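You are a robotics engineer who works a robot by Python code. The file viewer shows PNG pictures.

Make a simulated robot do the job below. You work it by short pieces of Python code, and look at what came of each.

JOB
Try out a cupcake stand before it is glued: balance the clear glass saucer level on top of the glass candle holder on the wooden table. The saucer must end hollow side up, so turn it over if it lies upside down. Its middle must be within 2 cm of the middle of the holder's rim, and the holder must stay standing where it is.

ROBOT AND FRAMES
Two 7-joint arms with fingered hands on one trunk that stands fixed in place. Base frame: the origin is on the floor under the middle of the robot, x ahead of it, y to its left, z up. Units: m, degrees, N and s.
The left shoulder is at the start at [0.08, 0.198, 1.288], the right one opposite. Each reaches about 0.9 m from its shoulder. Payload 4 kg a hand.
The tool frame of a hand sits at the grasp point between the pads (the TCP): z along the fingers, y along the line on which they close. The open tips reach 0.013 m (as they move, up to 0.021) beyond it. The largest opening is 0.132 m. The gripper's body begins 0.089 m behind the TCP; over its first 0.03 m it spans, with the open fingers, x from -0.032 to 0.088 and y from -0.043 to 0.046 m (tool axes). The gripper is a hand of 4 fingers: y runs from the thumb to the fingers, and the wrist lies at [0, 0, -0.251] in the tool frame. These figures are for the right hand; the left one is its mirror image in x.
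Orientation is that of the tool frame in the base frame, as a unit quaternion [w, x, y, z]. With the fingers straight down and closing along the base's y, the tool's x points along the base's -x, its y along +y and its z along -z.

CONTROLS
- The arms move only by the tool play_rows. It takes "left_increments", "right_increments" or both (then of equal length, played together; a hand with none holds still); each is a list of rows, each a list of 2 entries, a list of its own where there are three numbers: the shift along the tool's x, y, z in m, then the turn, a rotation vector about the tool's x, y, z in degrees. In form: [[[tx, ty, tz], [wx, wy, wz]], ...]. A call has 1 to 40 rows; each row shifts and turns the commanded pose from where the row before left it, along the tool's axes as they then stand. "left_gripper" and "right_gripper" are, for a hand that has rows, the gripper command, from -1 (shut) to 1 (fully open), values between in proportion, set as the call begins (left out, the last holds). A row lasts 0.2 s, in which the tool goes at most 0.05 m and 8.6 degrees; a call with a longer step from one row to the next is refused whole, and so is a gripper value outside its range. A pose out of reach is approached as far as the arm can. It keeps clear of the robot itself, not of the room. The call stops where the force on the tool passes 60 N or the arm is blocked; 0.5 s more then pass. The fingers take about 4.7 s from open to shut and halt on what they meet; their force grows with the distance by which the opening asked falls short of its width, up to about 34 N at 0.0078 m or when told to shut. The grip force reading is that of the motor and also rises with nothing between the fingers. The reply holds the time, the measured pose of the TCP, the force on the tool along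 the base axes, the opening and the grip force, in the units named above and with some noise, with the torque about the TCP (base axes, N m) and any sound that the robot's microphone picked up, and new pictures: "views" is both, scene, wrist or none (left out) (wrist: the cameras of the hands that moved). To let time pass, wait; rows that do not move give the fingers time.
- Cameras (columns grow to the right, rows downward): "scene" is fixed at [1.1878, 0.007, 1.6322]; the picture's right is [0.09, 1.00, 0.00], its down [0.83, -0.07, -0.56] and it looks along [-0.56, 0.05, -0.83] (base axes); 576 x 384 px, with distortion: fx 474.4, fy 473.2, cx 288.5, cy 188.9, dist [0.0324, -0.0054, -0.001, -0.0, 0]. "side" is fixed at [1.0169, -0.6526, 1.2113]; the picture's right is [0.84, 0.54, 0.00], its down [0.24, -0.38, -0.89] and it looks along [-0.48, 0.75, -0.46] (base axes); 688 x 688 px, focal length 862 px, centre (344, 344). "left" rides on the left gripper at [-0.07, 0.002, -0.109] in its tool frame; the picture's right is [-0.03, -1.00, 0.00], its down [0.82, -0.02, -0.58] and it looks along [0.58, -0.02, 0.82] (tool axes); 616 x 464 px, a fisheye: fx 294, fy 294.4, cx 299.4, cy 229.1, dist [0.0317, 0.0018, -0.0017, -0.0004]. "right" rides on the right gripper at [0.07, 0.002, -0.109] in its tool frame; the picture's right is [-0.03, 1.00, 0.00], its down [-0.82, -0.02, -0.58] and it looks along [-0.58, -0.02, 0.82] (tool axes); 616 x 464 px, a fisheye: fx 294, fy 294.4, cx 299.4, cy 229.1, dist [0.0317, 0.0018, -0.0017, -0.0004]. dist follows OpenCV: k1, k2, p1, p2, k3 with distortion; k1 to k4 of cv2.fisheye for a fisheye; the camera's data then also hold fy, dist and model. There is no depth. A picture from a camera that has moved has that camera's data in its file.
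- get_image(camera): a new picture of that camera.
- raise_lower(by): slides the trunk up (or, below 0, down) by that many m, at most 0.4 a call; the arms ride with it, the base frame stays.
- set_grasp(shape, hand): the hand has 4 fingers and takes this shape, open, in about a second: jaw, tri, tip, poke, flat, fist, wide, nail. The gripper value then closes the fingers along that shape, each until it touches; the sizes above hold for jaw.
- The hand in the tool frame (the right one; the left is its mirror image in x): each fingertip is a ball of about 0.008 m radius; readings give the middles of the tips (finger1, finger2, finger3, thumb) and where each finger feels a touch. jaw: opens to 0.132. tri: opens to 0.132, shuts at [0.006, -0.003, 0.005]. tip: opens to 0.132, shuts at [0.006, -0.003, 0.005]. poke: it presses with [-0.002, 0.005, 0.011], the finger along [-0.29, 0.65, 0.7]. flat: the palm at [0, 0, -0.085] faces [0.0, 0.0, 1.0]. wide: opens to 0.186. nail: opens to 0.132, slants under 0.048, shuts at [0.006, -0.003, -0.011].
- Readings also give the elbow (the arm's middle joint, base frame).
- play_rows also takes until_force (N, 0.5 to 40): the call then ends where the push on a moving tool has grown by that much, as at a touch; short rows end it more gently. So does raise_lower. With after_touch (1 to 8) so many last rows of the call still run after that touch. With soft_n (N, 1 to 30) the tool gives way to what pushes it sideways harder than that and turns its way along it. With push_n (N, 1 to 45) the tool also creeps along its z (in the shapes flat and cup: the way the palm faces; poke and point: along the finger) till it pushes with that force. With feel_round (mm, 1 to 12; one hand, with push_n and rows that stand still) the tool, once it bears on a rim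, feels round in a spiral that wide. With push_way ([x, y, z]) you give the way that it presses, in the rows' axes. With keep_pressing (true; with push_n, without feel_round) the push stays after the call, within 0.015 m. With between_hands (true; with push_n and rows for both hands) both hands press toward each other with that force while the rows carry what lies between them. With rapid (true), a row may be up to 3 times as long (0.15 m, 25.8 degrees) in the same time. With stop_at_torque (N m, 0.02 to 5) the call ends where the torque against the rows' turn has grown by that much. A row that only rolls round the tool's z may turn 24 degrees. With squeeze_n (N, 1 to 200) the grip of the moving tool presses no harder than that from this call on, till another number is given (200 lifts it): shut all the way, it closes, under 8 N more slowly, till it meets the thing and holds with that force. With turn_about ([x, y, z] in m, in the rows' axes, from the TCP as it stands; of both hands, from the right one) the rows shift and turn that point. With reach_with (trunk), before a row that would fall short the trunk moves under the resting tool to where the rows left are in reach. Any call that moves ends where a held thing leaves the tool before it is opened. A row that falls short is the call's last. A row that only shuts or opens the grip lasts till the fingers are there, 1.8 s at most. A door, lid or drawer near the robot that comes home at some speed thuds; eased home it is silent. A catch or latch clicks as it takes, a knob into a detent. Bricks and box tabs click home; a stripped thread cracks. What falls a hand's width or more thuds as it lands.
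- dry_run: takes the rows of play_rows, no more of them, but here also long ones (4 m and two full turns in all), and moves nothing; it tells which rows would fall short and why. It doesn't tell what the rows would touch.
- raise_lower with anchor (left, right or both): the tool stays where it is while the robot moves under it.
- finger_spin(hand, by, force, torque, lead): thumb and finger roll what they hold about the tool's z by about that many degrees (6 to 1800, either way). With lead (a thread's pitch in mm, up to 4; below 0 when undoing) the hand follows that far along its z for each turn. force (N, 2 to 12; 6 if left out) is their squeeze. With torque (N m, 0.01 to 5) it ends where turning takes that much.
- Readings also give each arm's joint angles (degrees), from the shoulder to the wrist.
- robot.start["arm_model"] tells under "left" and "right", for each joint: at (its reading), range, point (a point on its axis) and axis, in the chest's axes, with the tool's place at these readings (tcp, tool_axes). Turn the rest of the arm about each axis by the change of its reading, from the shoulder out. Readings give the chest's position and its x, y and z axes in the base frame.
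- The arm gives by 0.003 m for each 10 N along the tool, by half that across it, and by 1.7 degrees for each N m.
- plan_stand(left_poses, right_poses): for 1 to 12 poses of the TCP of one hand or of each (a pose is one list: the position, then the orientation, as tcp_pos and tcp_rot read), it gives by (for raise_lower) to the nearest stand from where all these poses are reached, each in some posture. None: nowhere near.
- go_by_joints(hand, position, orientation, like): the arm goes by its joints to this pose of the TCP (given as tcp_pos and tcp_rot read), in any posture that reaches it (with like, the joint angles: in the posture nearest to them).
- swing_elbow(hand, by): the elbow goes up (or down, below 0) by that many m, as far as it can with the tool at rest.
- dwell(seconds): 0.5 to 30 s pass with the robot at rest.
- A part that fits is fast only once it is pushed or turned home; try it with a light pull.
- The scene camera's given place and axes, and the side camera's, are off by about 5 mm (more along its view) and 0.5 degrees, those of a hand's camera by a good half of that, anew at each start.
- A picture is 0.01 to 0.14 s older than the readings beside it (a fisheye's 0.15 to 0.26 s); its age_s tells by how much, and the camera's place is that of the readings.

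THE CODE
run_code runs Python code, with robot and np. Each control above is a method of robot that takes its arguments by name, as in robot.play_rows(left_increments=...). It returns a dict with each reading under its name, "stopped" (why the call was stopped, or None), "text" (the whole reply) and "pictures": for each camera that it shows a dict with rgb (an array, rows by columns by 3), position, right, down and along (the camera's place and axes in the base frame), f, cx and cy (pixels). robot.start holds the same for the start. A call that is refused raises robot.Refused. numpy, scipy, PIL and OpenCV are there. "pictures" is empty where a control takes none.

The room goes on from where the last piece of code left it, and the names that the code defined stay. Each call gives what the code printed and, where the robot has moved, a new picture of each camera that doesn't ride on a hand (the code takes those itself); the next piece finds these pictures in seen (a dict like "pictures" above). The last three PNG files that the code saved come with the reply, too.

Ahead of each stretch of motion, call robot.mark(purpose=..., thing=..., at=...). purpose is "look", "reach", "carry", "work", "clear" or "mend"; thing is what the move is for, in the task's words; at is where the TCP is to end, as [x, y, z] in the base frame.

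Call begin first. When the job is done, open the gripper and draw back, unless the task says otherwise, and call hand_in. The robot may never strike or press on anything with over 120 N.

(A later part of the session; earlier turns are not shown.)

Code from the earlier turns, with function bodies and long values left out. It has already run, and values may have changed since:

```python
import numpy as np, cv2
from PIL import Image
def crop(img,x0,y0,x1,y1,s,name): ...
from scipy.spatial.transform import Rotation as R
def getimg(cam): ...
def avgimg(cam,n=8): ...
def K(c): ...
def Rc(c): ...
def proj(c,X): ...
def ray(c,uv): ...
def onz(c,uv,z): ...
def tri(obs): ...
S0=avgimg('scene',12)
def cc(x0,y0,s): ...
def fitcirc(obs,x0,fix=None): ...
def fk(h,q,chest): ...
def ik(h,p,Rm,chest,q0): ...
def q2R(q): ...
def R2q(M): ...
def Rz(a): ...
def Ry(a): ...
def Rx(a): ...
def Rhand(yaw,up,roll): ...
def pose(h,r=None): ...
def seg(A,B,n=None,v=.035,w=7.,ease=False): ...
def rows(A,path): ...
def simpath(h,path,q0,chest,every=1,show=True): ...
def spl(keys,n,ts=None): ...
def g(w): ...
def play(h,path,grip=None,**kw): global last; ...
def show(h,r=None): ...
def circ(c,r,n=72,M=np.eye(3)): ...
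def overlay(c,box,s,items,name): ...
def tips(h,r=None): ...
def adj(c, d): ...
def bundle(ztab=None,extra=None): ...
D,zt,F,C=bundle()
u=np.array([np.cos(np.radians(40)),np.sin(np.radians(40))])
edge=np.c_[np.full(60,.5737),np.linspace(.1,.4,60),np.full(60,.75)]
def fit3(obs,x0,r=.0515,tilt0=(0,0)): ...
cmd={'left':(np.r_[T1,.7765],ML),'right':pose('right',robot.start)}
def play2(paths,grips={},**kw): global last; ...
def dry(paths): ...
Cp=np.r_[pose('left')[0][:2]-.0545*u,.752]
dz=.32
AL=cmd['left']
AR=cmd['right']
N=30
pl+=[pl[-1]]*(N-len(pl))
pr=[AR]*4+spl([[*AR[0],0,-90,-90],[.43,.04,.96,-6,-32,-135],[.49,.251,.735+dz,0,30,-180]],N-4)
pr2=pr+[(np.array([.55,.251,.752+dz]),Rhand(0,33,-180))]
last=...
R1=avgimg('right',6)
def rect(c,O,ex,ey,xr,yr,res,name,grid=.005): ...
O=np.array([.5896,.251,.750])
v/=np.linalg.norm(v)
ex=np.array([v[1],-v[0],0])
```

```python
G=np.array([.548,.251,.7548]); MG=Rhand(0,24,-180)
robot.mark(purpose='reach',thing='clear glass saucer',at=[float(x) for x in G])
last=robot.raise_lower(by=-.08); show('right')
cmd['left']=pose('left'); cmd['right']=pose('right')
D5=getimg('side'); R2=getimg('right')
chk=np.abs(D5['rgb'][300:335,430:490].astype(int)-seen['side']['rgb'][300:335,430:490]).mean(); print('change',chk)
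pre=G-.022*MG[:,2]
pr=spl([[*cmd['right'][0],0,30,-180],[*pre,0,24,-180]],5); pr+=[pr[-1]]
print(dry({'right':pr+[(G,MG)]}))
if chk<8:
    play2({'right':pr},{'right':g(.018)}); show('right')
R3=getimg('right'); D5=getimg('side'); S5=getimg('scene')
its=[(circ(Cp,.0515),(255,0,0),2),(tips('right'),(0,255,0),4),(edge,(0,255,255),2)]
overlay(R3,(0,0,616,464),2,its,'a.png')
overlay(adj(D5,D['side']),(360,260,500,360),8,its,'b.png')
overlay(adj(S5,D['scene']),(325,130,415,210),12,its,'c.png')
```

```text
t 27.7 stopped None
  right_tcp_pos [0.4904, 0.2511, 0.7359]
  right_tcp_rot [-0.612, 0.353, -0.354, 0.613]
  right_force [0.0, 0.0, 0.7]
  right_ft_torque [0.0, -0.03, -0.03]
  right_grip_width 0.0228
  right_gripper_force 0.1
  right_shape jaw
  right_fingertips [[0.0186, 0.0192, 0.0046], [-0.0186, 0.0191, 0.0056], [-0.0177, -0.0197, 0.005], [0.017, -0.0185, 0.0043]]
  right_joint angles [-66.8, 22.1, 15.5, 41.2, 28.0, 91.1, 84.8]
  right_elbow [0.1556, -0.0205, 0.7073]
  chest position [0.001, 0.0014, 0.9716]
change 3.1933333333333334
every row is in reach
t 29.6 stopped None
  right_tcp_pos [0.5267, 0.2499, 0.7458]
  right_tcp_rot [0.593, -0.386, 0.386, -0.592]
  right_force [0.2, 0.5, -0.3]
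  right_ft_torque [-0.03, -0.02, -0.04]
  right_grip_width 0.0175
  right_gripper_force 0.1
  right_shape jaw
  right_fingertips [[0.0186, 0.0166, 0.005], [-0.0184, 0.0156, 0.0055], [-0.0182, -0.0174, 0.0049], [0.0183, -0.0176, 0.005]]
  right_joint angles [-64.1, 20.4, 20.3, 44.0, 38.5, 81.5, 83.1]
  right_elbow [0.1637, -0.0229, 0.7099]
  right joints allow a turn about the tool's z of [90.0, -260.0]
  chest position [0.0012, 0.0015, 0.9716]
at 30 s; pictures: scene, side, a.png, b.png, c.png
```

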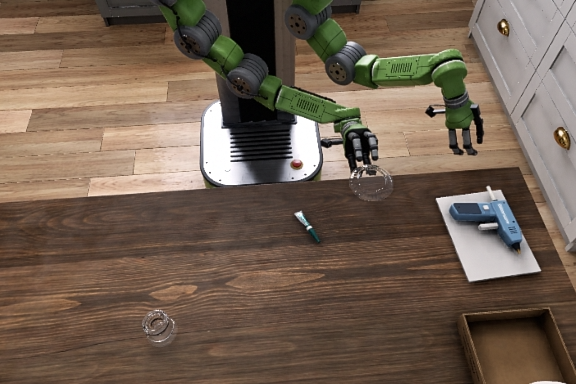

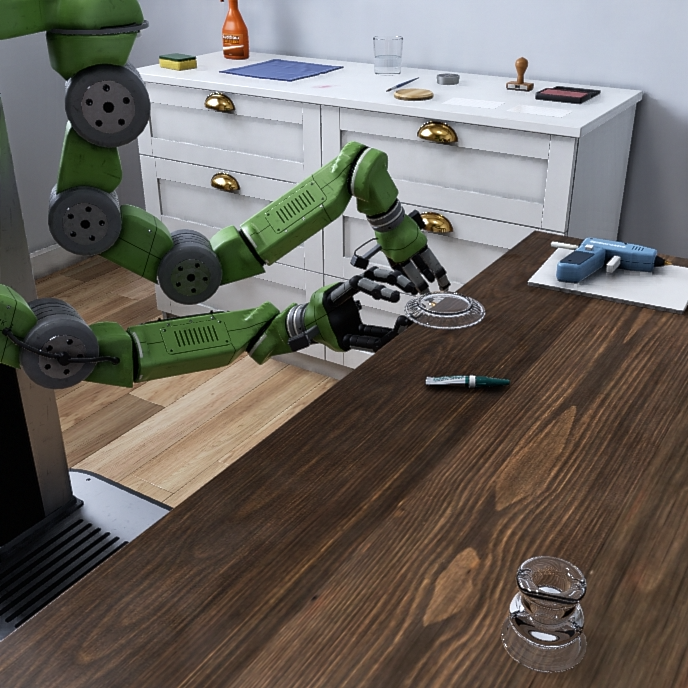

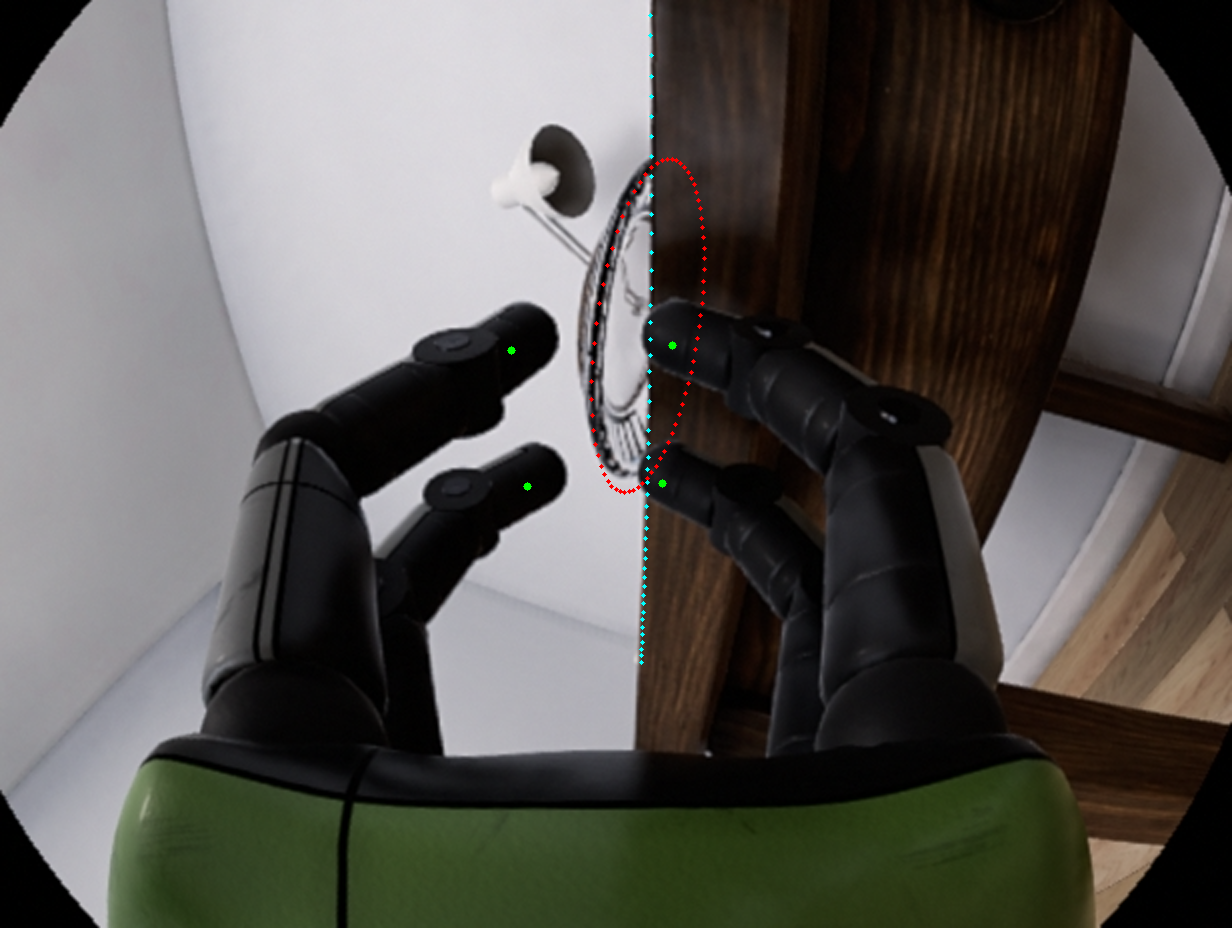

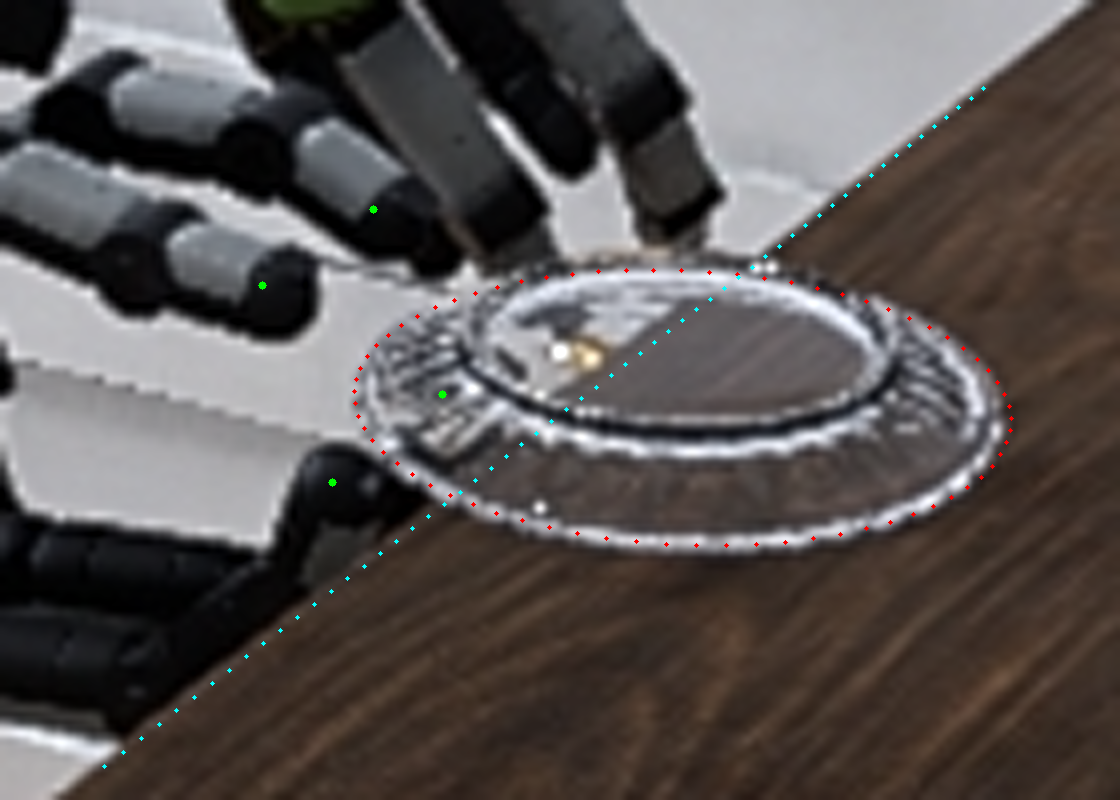

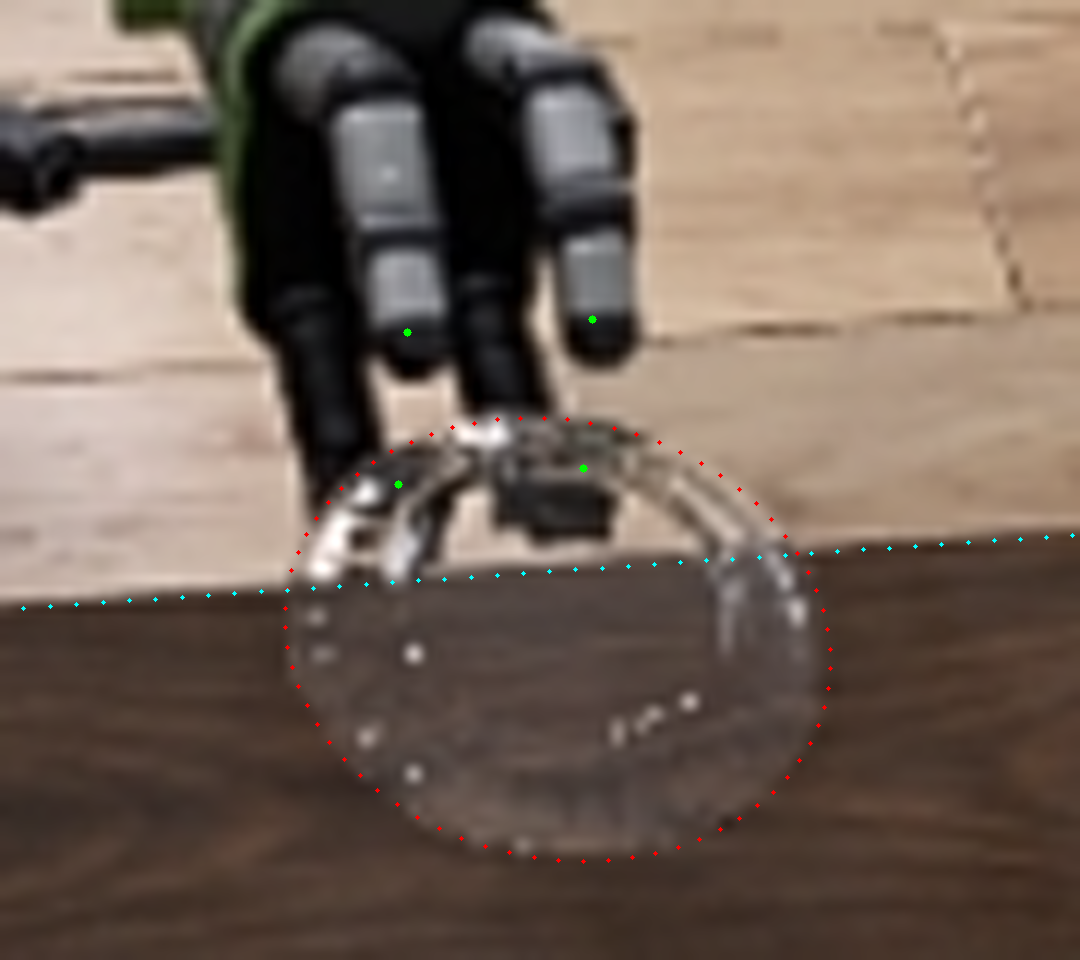

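```python
Gc=G+[.0008,.0005,0]
pr=seg(cmd['right'],(Gc,MG),n=5,ease=True)
play2({'right':pr},until_force=4); show('right')
if not last['stopped']:
    play2({'right':[cmd['right']]*2},{'right':-1},squeeze_n=20); show('right')
R4=getimg('right'); D6=getimg('side'); S6=getimg('scene')
its=[(circ(Cp,.0515),(255,0,0),2),(tips('right'),(0,255,0),4),(edge,(0,255,255),2)]
overlay(R4,(150,20,450,320),4,its,'a.png')
overlay(adj(D6,D['side']),(360,260,500,360),8,its,'b.png')
overlay(adj(S6,D['scene']),(325,130,415,210),12,its,'c.png')
```

```text
t 31.2 stopped None
  right_tcp_pos [0.5483, 0.2516, 0.7543]
  right_tcp_rot [0.593, -0.386, 0.386, -0.592]
  right_force [-1.3, -0.2, -0.1]
  right_ft_torque [0.0, 0.01, -0.01]
  right_grip_width 0.0175
  right_gripper_force 0.0
  right_shape jaw
  right_fingertips [[0.0186, 0.0166, 0.005], [-0.0184, 0.0156, 0.0055], [-0.0182, -0.0174, 0.0049], [0.0183, -0.0176, 0.005]]
  right_joint angles [-62.1, 23.0, 19.5, 42.2, 38.8, 79.2, 84.9]
  right_elbow [0.1757, -0.019, 0.7147]
  right joints allow a turn about the tool's z of [90.0, -260.0]
  chest position [0.0012, 0.0015, 0.9716]
t 32.8 stopped None
  right_tcp_pos [0.5487, 0.2511, 0.7548]
  right_tcp_rot [0.593, -0.386, 0.385, -0.593]
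  right_force [0.5, -0.1, 1.4]
  right_mean force [0.0, 0.14, 0.72]
  right_ft_torque [-0.04, -0.07, 0.01]
  right_grip_width 0.0002
  right_gripper_force 20.1
  right_shape jaw
  right_fingertips [[0.0179, 0.0077, 0.0045], [-0.0175, 0.009, 0.0039], [-0.0181, -0.0062, 0.0053], [0.0191, -0.0061, 0.0053]]
  right_touch [[0.019, 0.0025, 0.0052], [-0.0193, 0.0028, 0.005], [-0.0161, -0.002, 0.0071], [0.0176, -0.0005, 0.0051]]
  right_joint angles [-62.0, 23.0, 19.6, 42.3, 38.7, 79.1, 84.8]
  right_elbow [0.1757, -0.019, 0.7147]
  right joints allow a turn about the tool's z of [90.0, -260.0]
  chest position [0.0011, 0.0014, 0.9716]
at 33 s; pictures: scene, side, a.png, b.png, c.png
```

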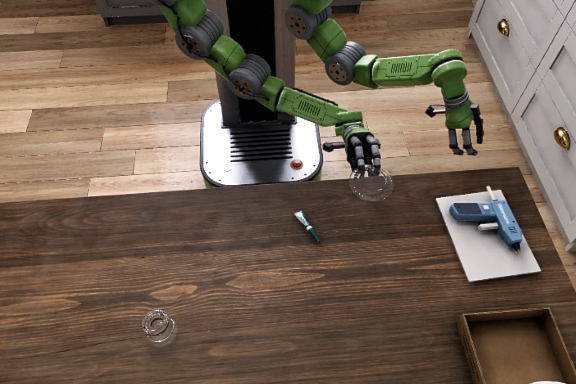

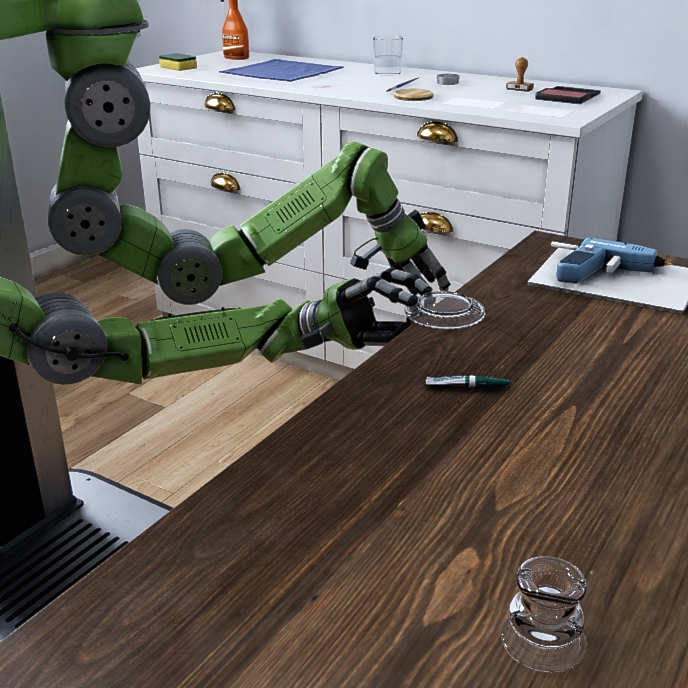

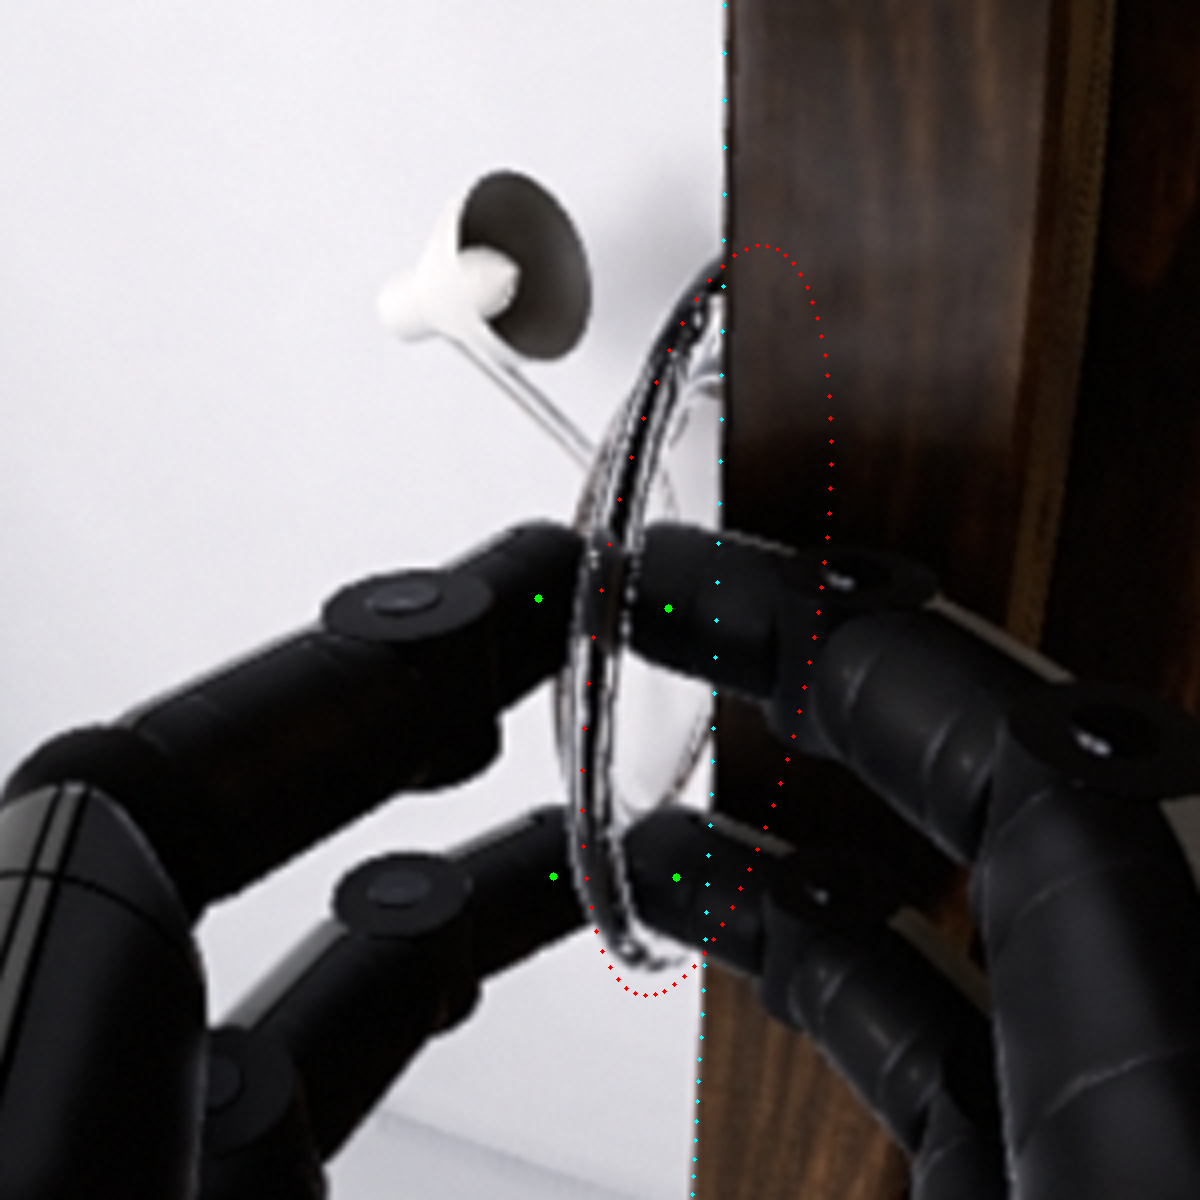

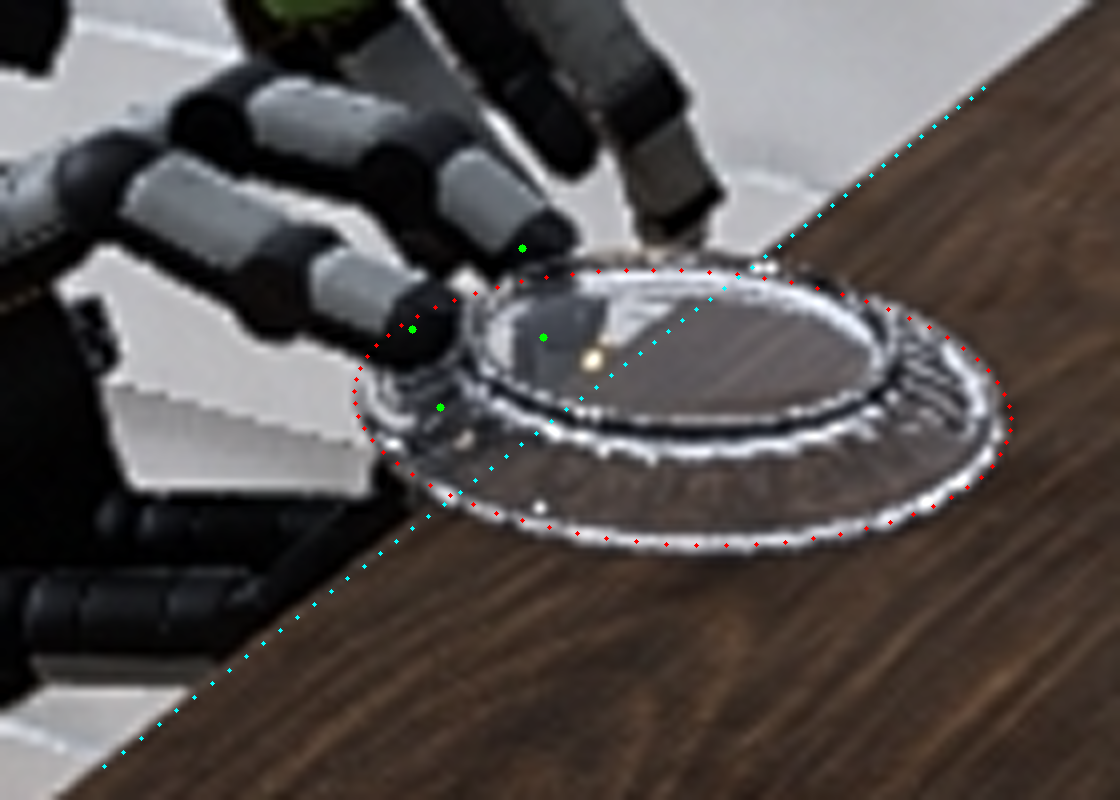

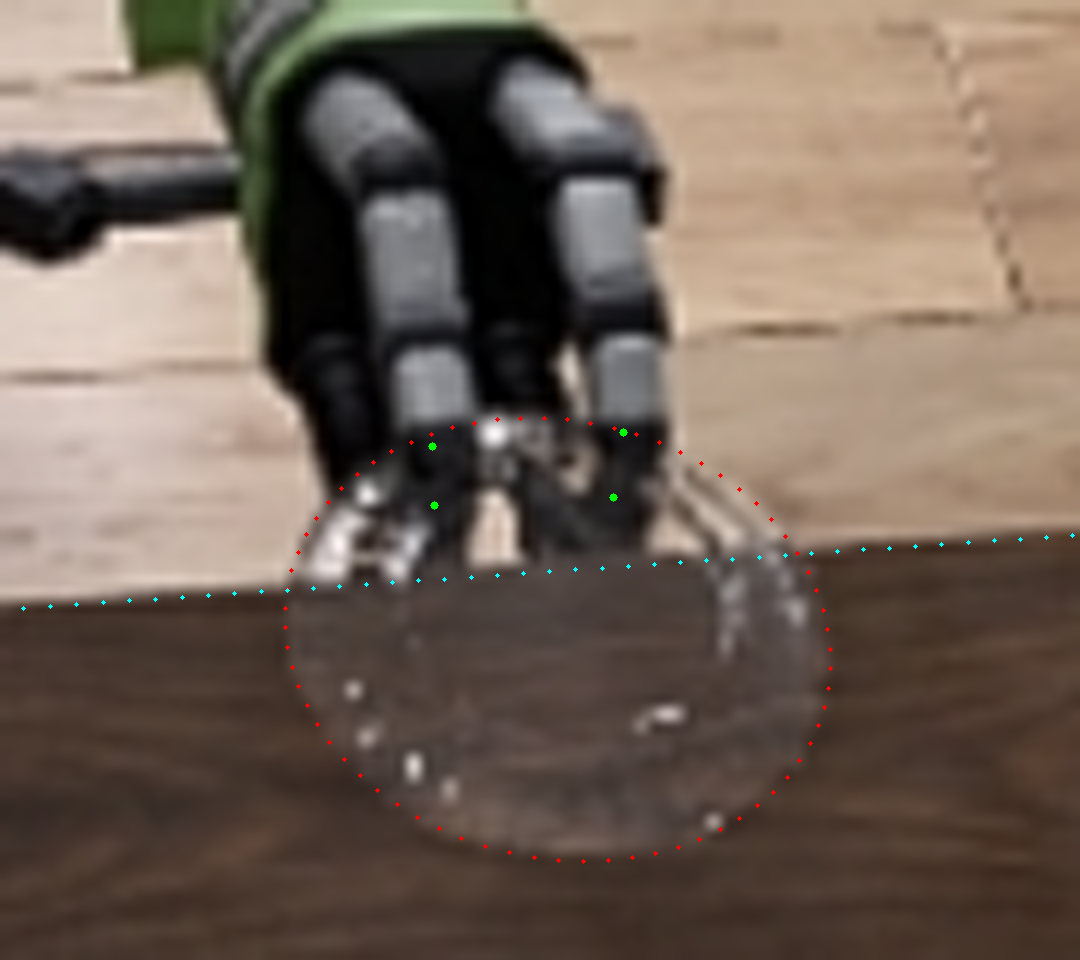

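```python
H=np.array([.8934,-.2024])
robot.mark(purpose='carry',thing='clear glass saucer',at=[.857,-.183,.821])
P=(cmd['right'][0]+[.002,0,.025],MG)
pr=seg(cmd['right'],P,n=5,ease=True)
play2({'right':pr}); show('right')
R5=getimg('right'); D7=getimg('side'); S7=getimg('scene')
Cq=Cp+pose('right')[0]-[.5487,.2511,.7548]
its=[(circ(Cq,.0515),(255,0,0),2),(tips('right'),(0,255,0),4),(edge,(0,255,255),2)]
overlay(R5,(150,20,450,320),4,its,'a.png')
overlay(adj(D7,D['side']),(360,250,500,350),8,its,'b.png')
overlay(adj(S7,D['scene']),(325,130,415,210),12,its,'c.png')
```

```text
t 34.3 stopped None
  right_tcp_pos [0.5506, 0.2516, 0.7791]
  right_tcp_rot [0.594, -0.386, 0.385, -0.591]
  right_force [0.1, -0.3, -0.6]
  right_ft_torque [0.03, 0.07, 0.0]
  right_grip_width 0.0002
  right_gripper_force 19.8
  right_shape jaw
  right_fingertips [[0.0179, 0.0077, 0.0045], [-0.0175, 0.009, 0.0039], [-0.0181, -0.0062, 0.0053], [0.0191, -0.0061, 0.0053]]
  right_touch [[0.0195, 0.003, 0.005], [-0.0184, 0.0028, 0.0058], [-0.0171, -0.0012, 0.0051], [0.0182, -0.0008, 0.0042]]
  right_joint angles [-61.9, 21.0, 23.1, 45.4, 41.7, 76.2, 81.5]
  right_elbow [0.1759, -0.0175, 0.7179]
  right joints allow a turn about the tool's z of [90.0, -260.0]
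  chest position [0.0014, 0.0015, 0.9716]
at 34 s; pictures: scene, side, a.png, b.png, c.png
```

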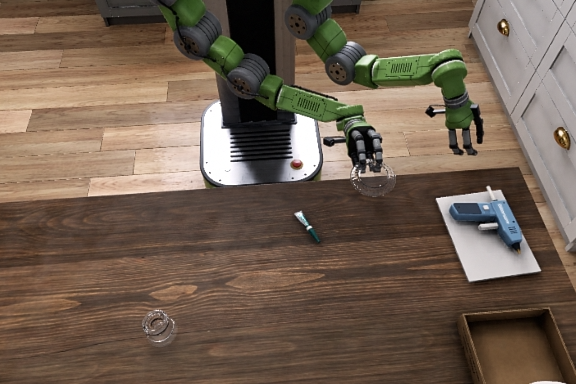

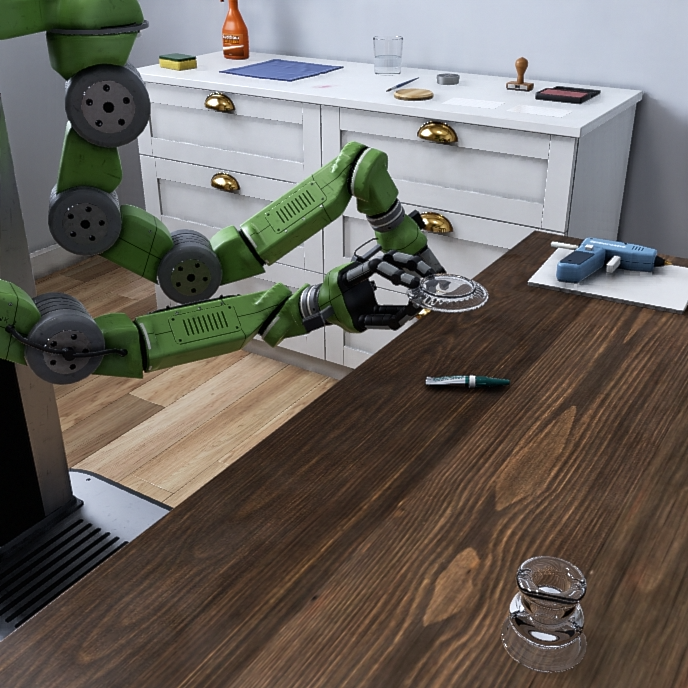

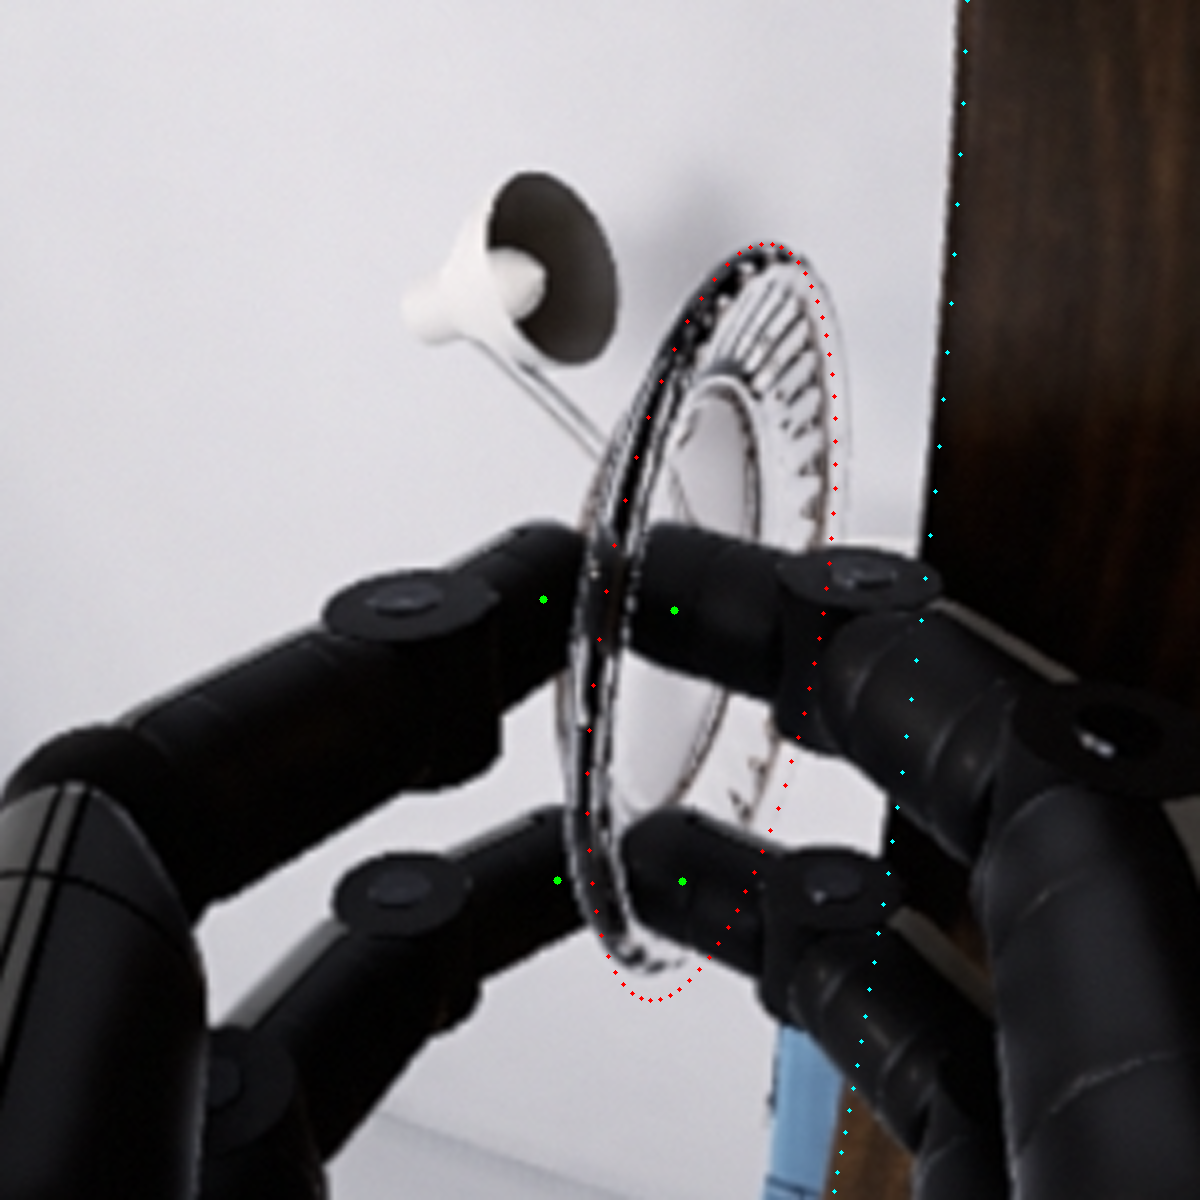

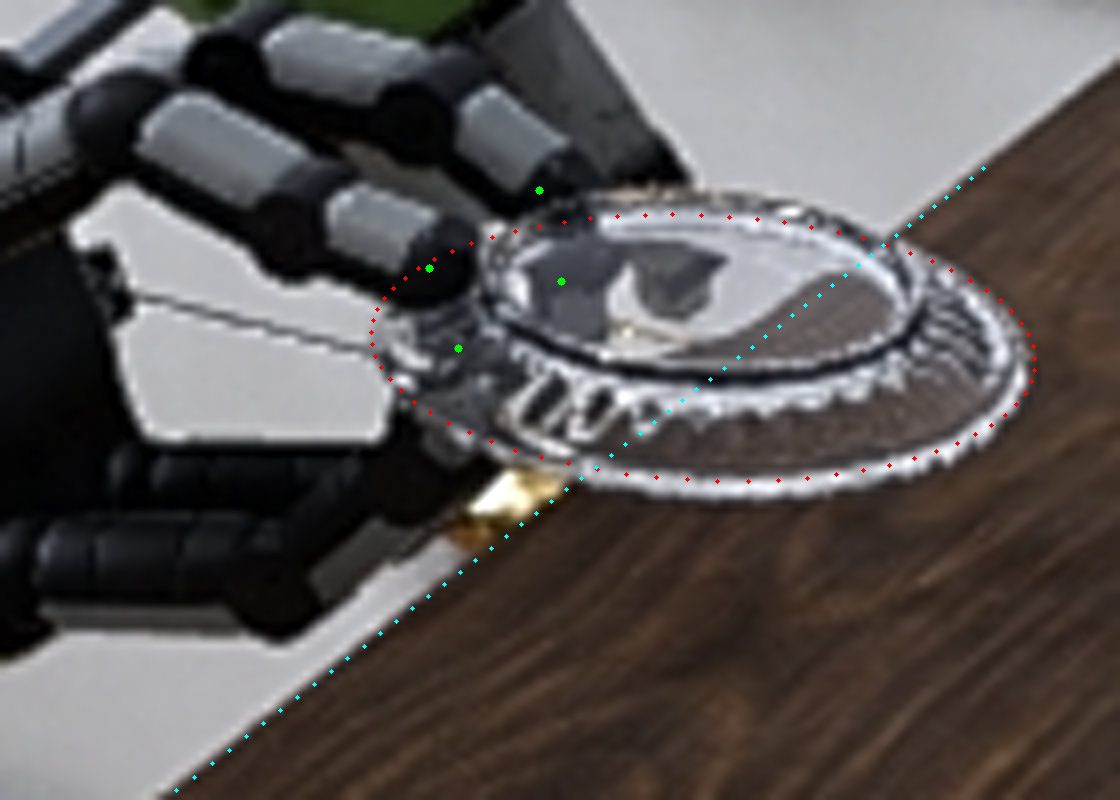

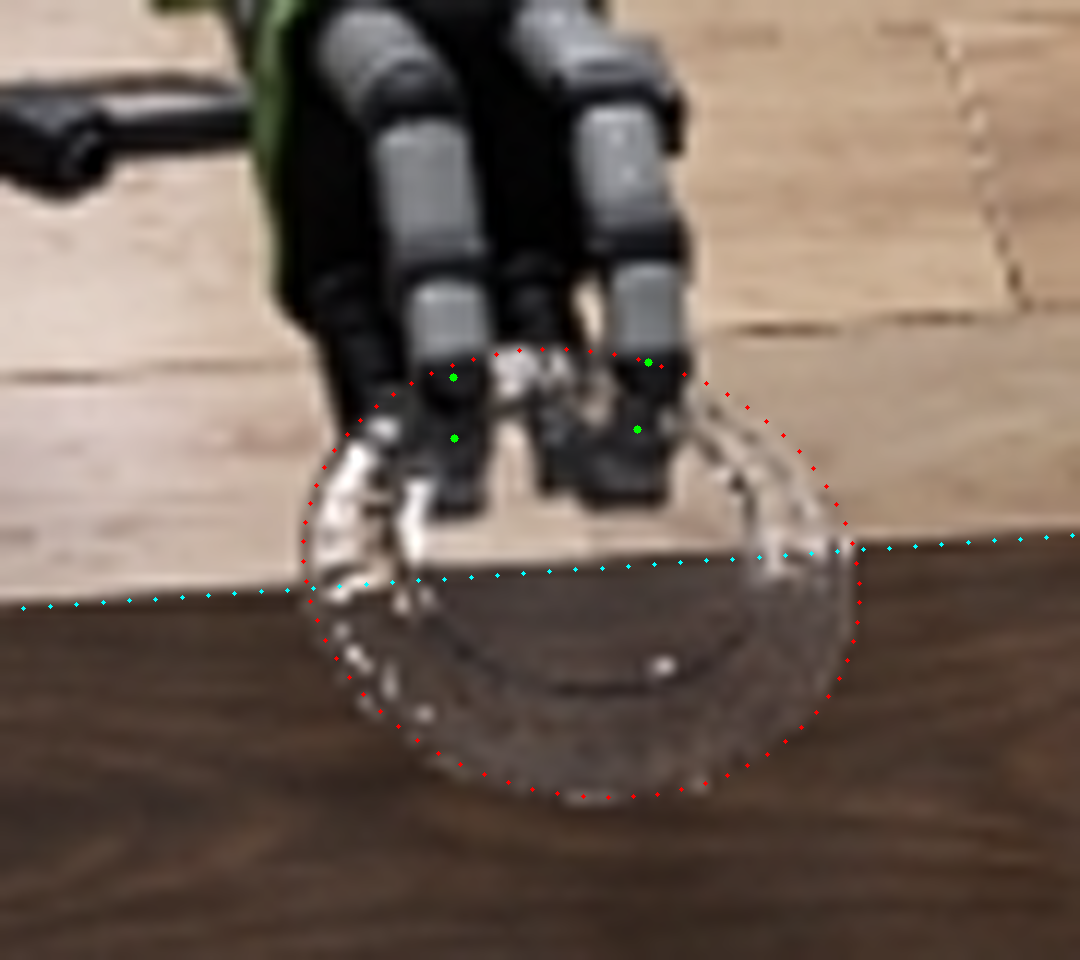

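```python
def place_tcp(yaw,z,al=.041): return np.r_[H-al*np.array([np.cos(np.radians(yaw)),np.sin(np.radians(yaw))]),z]
def tabdist(p):
    dx=max(.5737-p[0],0); dz_=max(p[2]-.75,0); return np.hypot(dx,dz_)
def clear(path):
    q=np.array(last['right_joint angles']); ch=np.array(last['chest position']); out=[]
    for p,M in path:
        q,e=ik('right',p,M,ch,q); pts=fk('right',q,ch)[2]
        sp=[(pts[3],.07),(pts[4],.05),((pts[4]+pts[5])/2,.05),(pts[5],.06),(pts[6],.05)]
        sp+=[(p+M@np.array(o),r_) for o,r_ in [((0,0,-.11),.055),((.075,0,-.11),.02),((.018,.05,-.04),.013),((-.018,.05,-.04),.013),((.018,-.05,-.04),.013),((-.018,-.05,-.04),.013)]]
        sc=p+circ([0,.0192,.0363],.052,24,Rx(90-24).T if False else R.from_rotvec([np.radians(66),0,0]).as_matrix())@M.T
        out.append((min(tabdist(c)-r_ for c,r_ in sp),min(tabdist(c) for c in sc),e,*q))
    return np.array(out)
for yaw in [-20,-25,-30]:
    E=place_tcp(yaw,.845)
    pr=spl([[*cmd['right'][0],0,24,-180],[.578,.228,.852,-3,16,-188],[.665,.07,.90,yaw*.6,-8,-270],[.80,-.125,.885,yaw*.95,-22,-350],[*E,yaw,-24,-360]],36,[0,.17,.48,.79,1])
    rr=np.array(rows(cmd['right'],pr)); print(yaw,np.linalg.norm(rr[:,0],axis=1).max(),np.linalg.norm(rr[:,1],axis=1).max())
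    print(dry({'right':pr+[(place_tcp(yaw,.815),pr[-1][1])]}))
    if yaw==-25: print(clear(pr+[(place_tcp(yaw,.815),pr[-1][1])])[::3].round(3))
```

```text
-20 0.0238849201017015 9.425944918434235
every row is in reach
-25 0.023956439823396902 9.461804398203201
every row is in reach
[[   0.024    0.04     0.     -61.591   20.567   24.884   46.284   44.25    74.896   78.685]
 [   0.022    0.071    0.     -60.629   17.482   32.553   50.155   53.959   71.368   65.136]
 [   0.037    0.086    0.     -59.077   15.589   39.344   51.411   62.869   70.842   49.018]
 [   0.056    0.088    0.     -56.323   12.508   48.894   50.674   72.305   72.954   20.977]
 [   0.083    0.087    0.     -52.006    9.457   60.156   47.155   80.965   76.756  -14.396]
 [   0.107    0.091    0.     -46.429    8.066   69.939   41.293   88.223   79.866  -47.826]
 [   0.115    0.097    0.     -40.052    8.701   76.274   34.54    94.738   80.245  -74.748]
 [   0.1      0.111    0.     -32.229   12.406   80.195   25.443  102.098   78.356 -102.836]
 [   0.092    0.124    0.     -24.584   19.731   79.753   15.791  109.068   74.964 -127.547]
 [   0.089    0.131    0.     -18.76    28.046   75.17     8.938  114.302   70.979 -142.651]
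 [   0.081    0.125    0.     -14.962   34.455   68.948    5.767  117.643   66.978 -147.91 ]
 [   0.066    0.111    0.     -12.136   39.824   61.816    3.977  119.82    62.701 -149.959]
 [   0.023    0.068    0.     -10.863   40.241   55.362    5.014  119.703   57.584 -145.975]]
-30 0.02402329627538695 9.510577390841036
every row is in reach
at 34 s; pictures: scene, side
```

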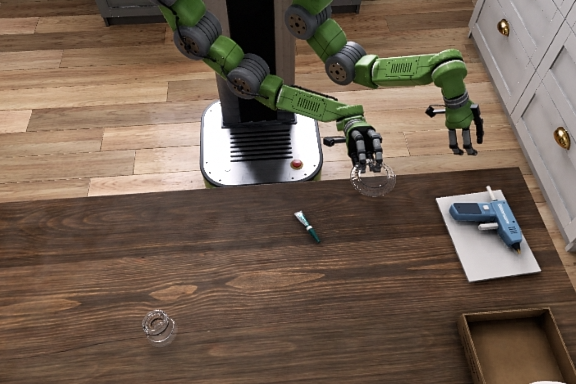

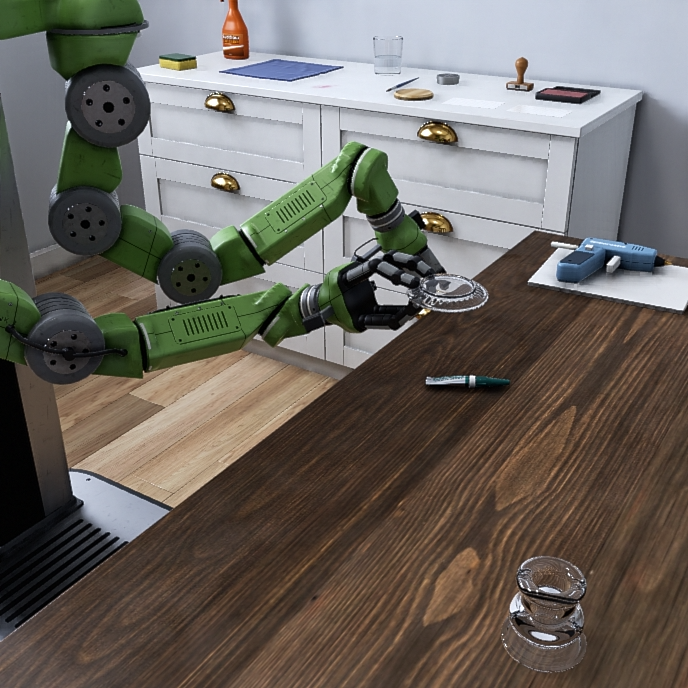

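```python
yaw=-22
E=place_tcp(yaw,.848)
pr=spl([[*cmd['right'][0],0,24,-180],[.578,.228,.852,-3,16,-192],[.665,.07,.895,yaw*.6,-8,-270],[.80,-.125,.883,yaw*.95,-22,-346],[*E,yaw,-24,-360]],39,[0,.17,.48,.79,1]); pr+=[pr[-1]]
rr=np.array(rows(cmd['right'],pr)); print(np.linalg.norm(rr[:,0],axis=1).max(),np.linalg.norm(rr[:,1],axis=1).max())
t=dry({'right':pr}); print(t, clear(pr)[:,:2].min(0))
if t.startswith('every'):
    robot.mark(purpose='carry',thing='clear glass saucer',at=[float(E[0]),float(E[1]),.820])
    play2({'right':pr}); show('right')
R6=getimg('right'); D8=getimg('side'); S8=getimg('scene')
p_,M_=pose('right'); Cq=p_+M_@np.array([0,.0192,.0363]); print(Cq)
its=[(circ(Cq,.0515),(255,0,0),2),(tips('right'),(0,255,0),4),(circ(C['ht'][:3],C['ht'][3],36),(0,255,255),2),(circ(C['hb'][:3],C['hb'][3],36),(0,255,255),2)]
overlay(R6,(150,20,450,320),4,its,'a.png')
overlay(adj(D8,D['side']),(440,430,680,688),4,its,'b.png')
overlay(adj(S8,D['scene']),(100,260,210,360),10,its,'c.png')
```

```text
0.022058848291043515 8.055600685107542
every row is in reach [0.019  0.0388]
t 42.6 stopped None
  right_tcp_pos [0.8551, -0.1855, 0.8469]
  right_tcp_rot [0.451, 0.695, 0.469, 0.304]
  right_force [1.2, 0.2, -0.1]
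  right_ft_torque [0.03, 0.02, -0.01]
  right_grip_width 0.0002
  right_gripper_force 20.3
  right_shape jaw
  right_fingertips [[0.0179, 0.0077, 0.0045], [-0.0175, 0.009, 0.0039], [-0.0181, -0.0062, 0.0053], [0.0176, -0.0057, 0.0045]]
  right_touch [[0.0189, 0.0032, 0.0051], [-0.0188, 0.0029, 0.0051], [-0.0172, -0.0021, 0.0067], [0.0177, -0.0007, 0.0048]]
  right_joint angles [-9.7, 38.4, 56.0, 15.6, 126.6, 62.7, -159.0]
  right_elbow [0.3468, -0.1501, 0.878]
  right joints allow a turn about the tool's z of [340.0, -20.0]
  chest position [0.0027, 0.0015, 0.9635]
[ 0.8931 -0.2008  0.8496]
at 43 s; pictures: scene, side, a.png, b.png, c.png
```

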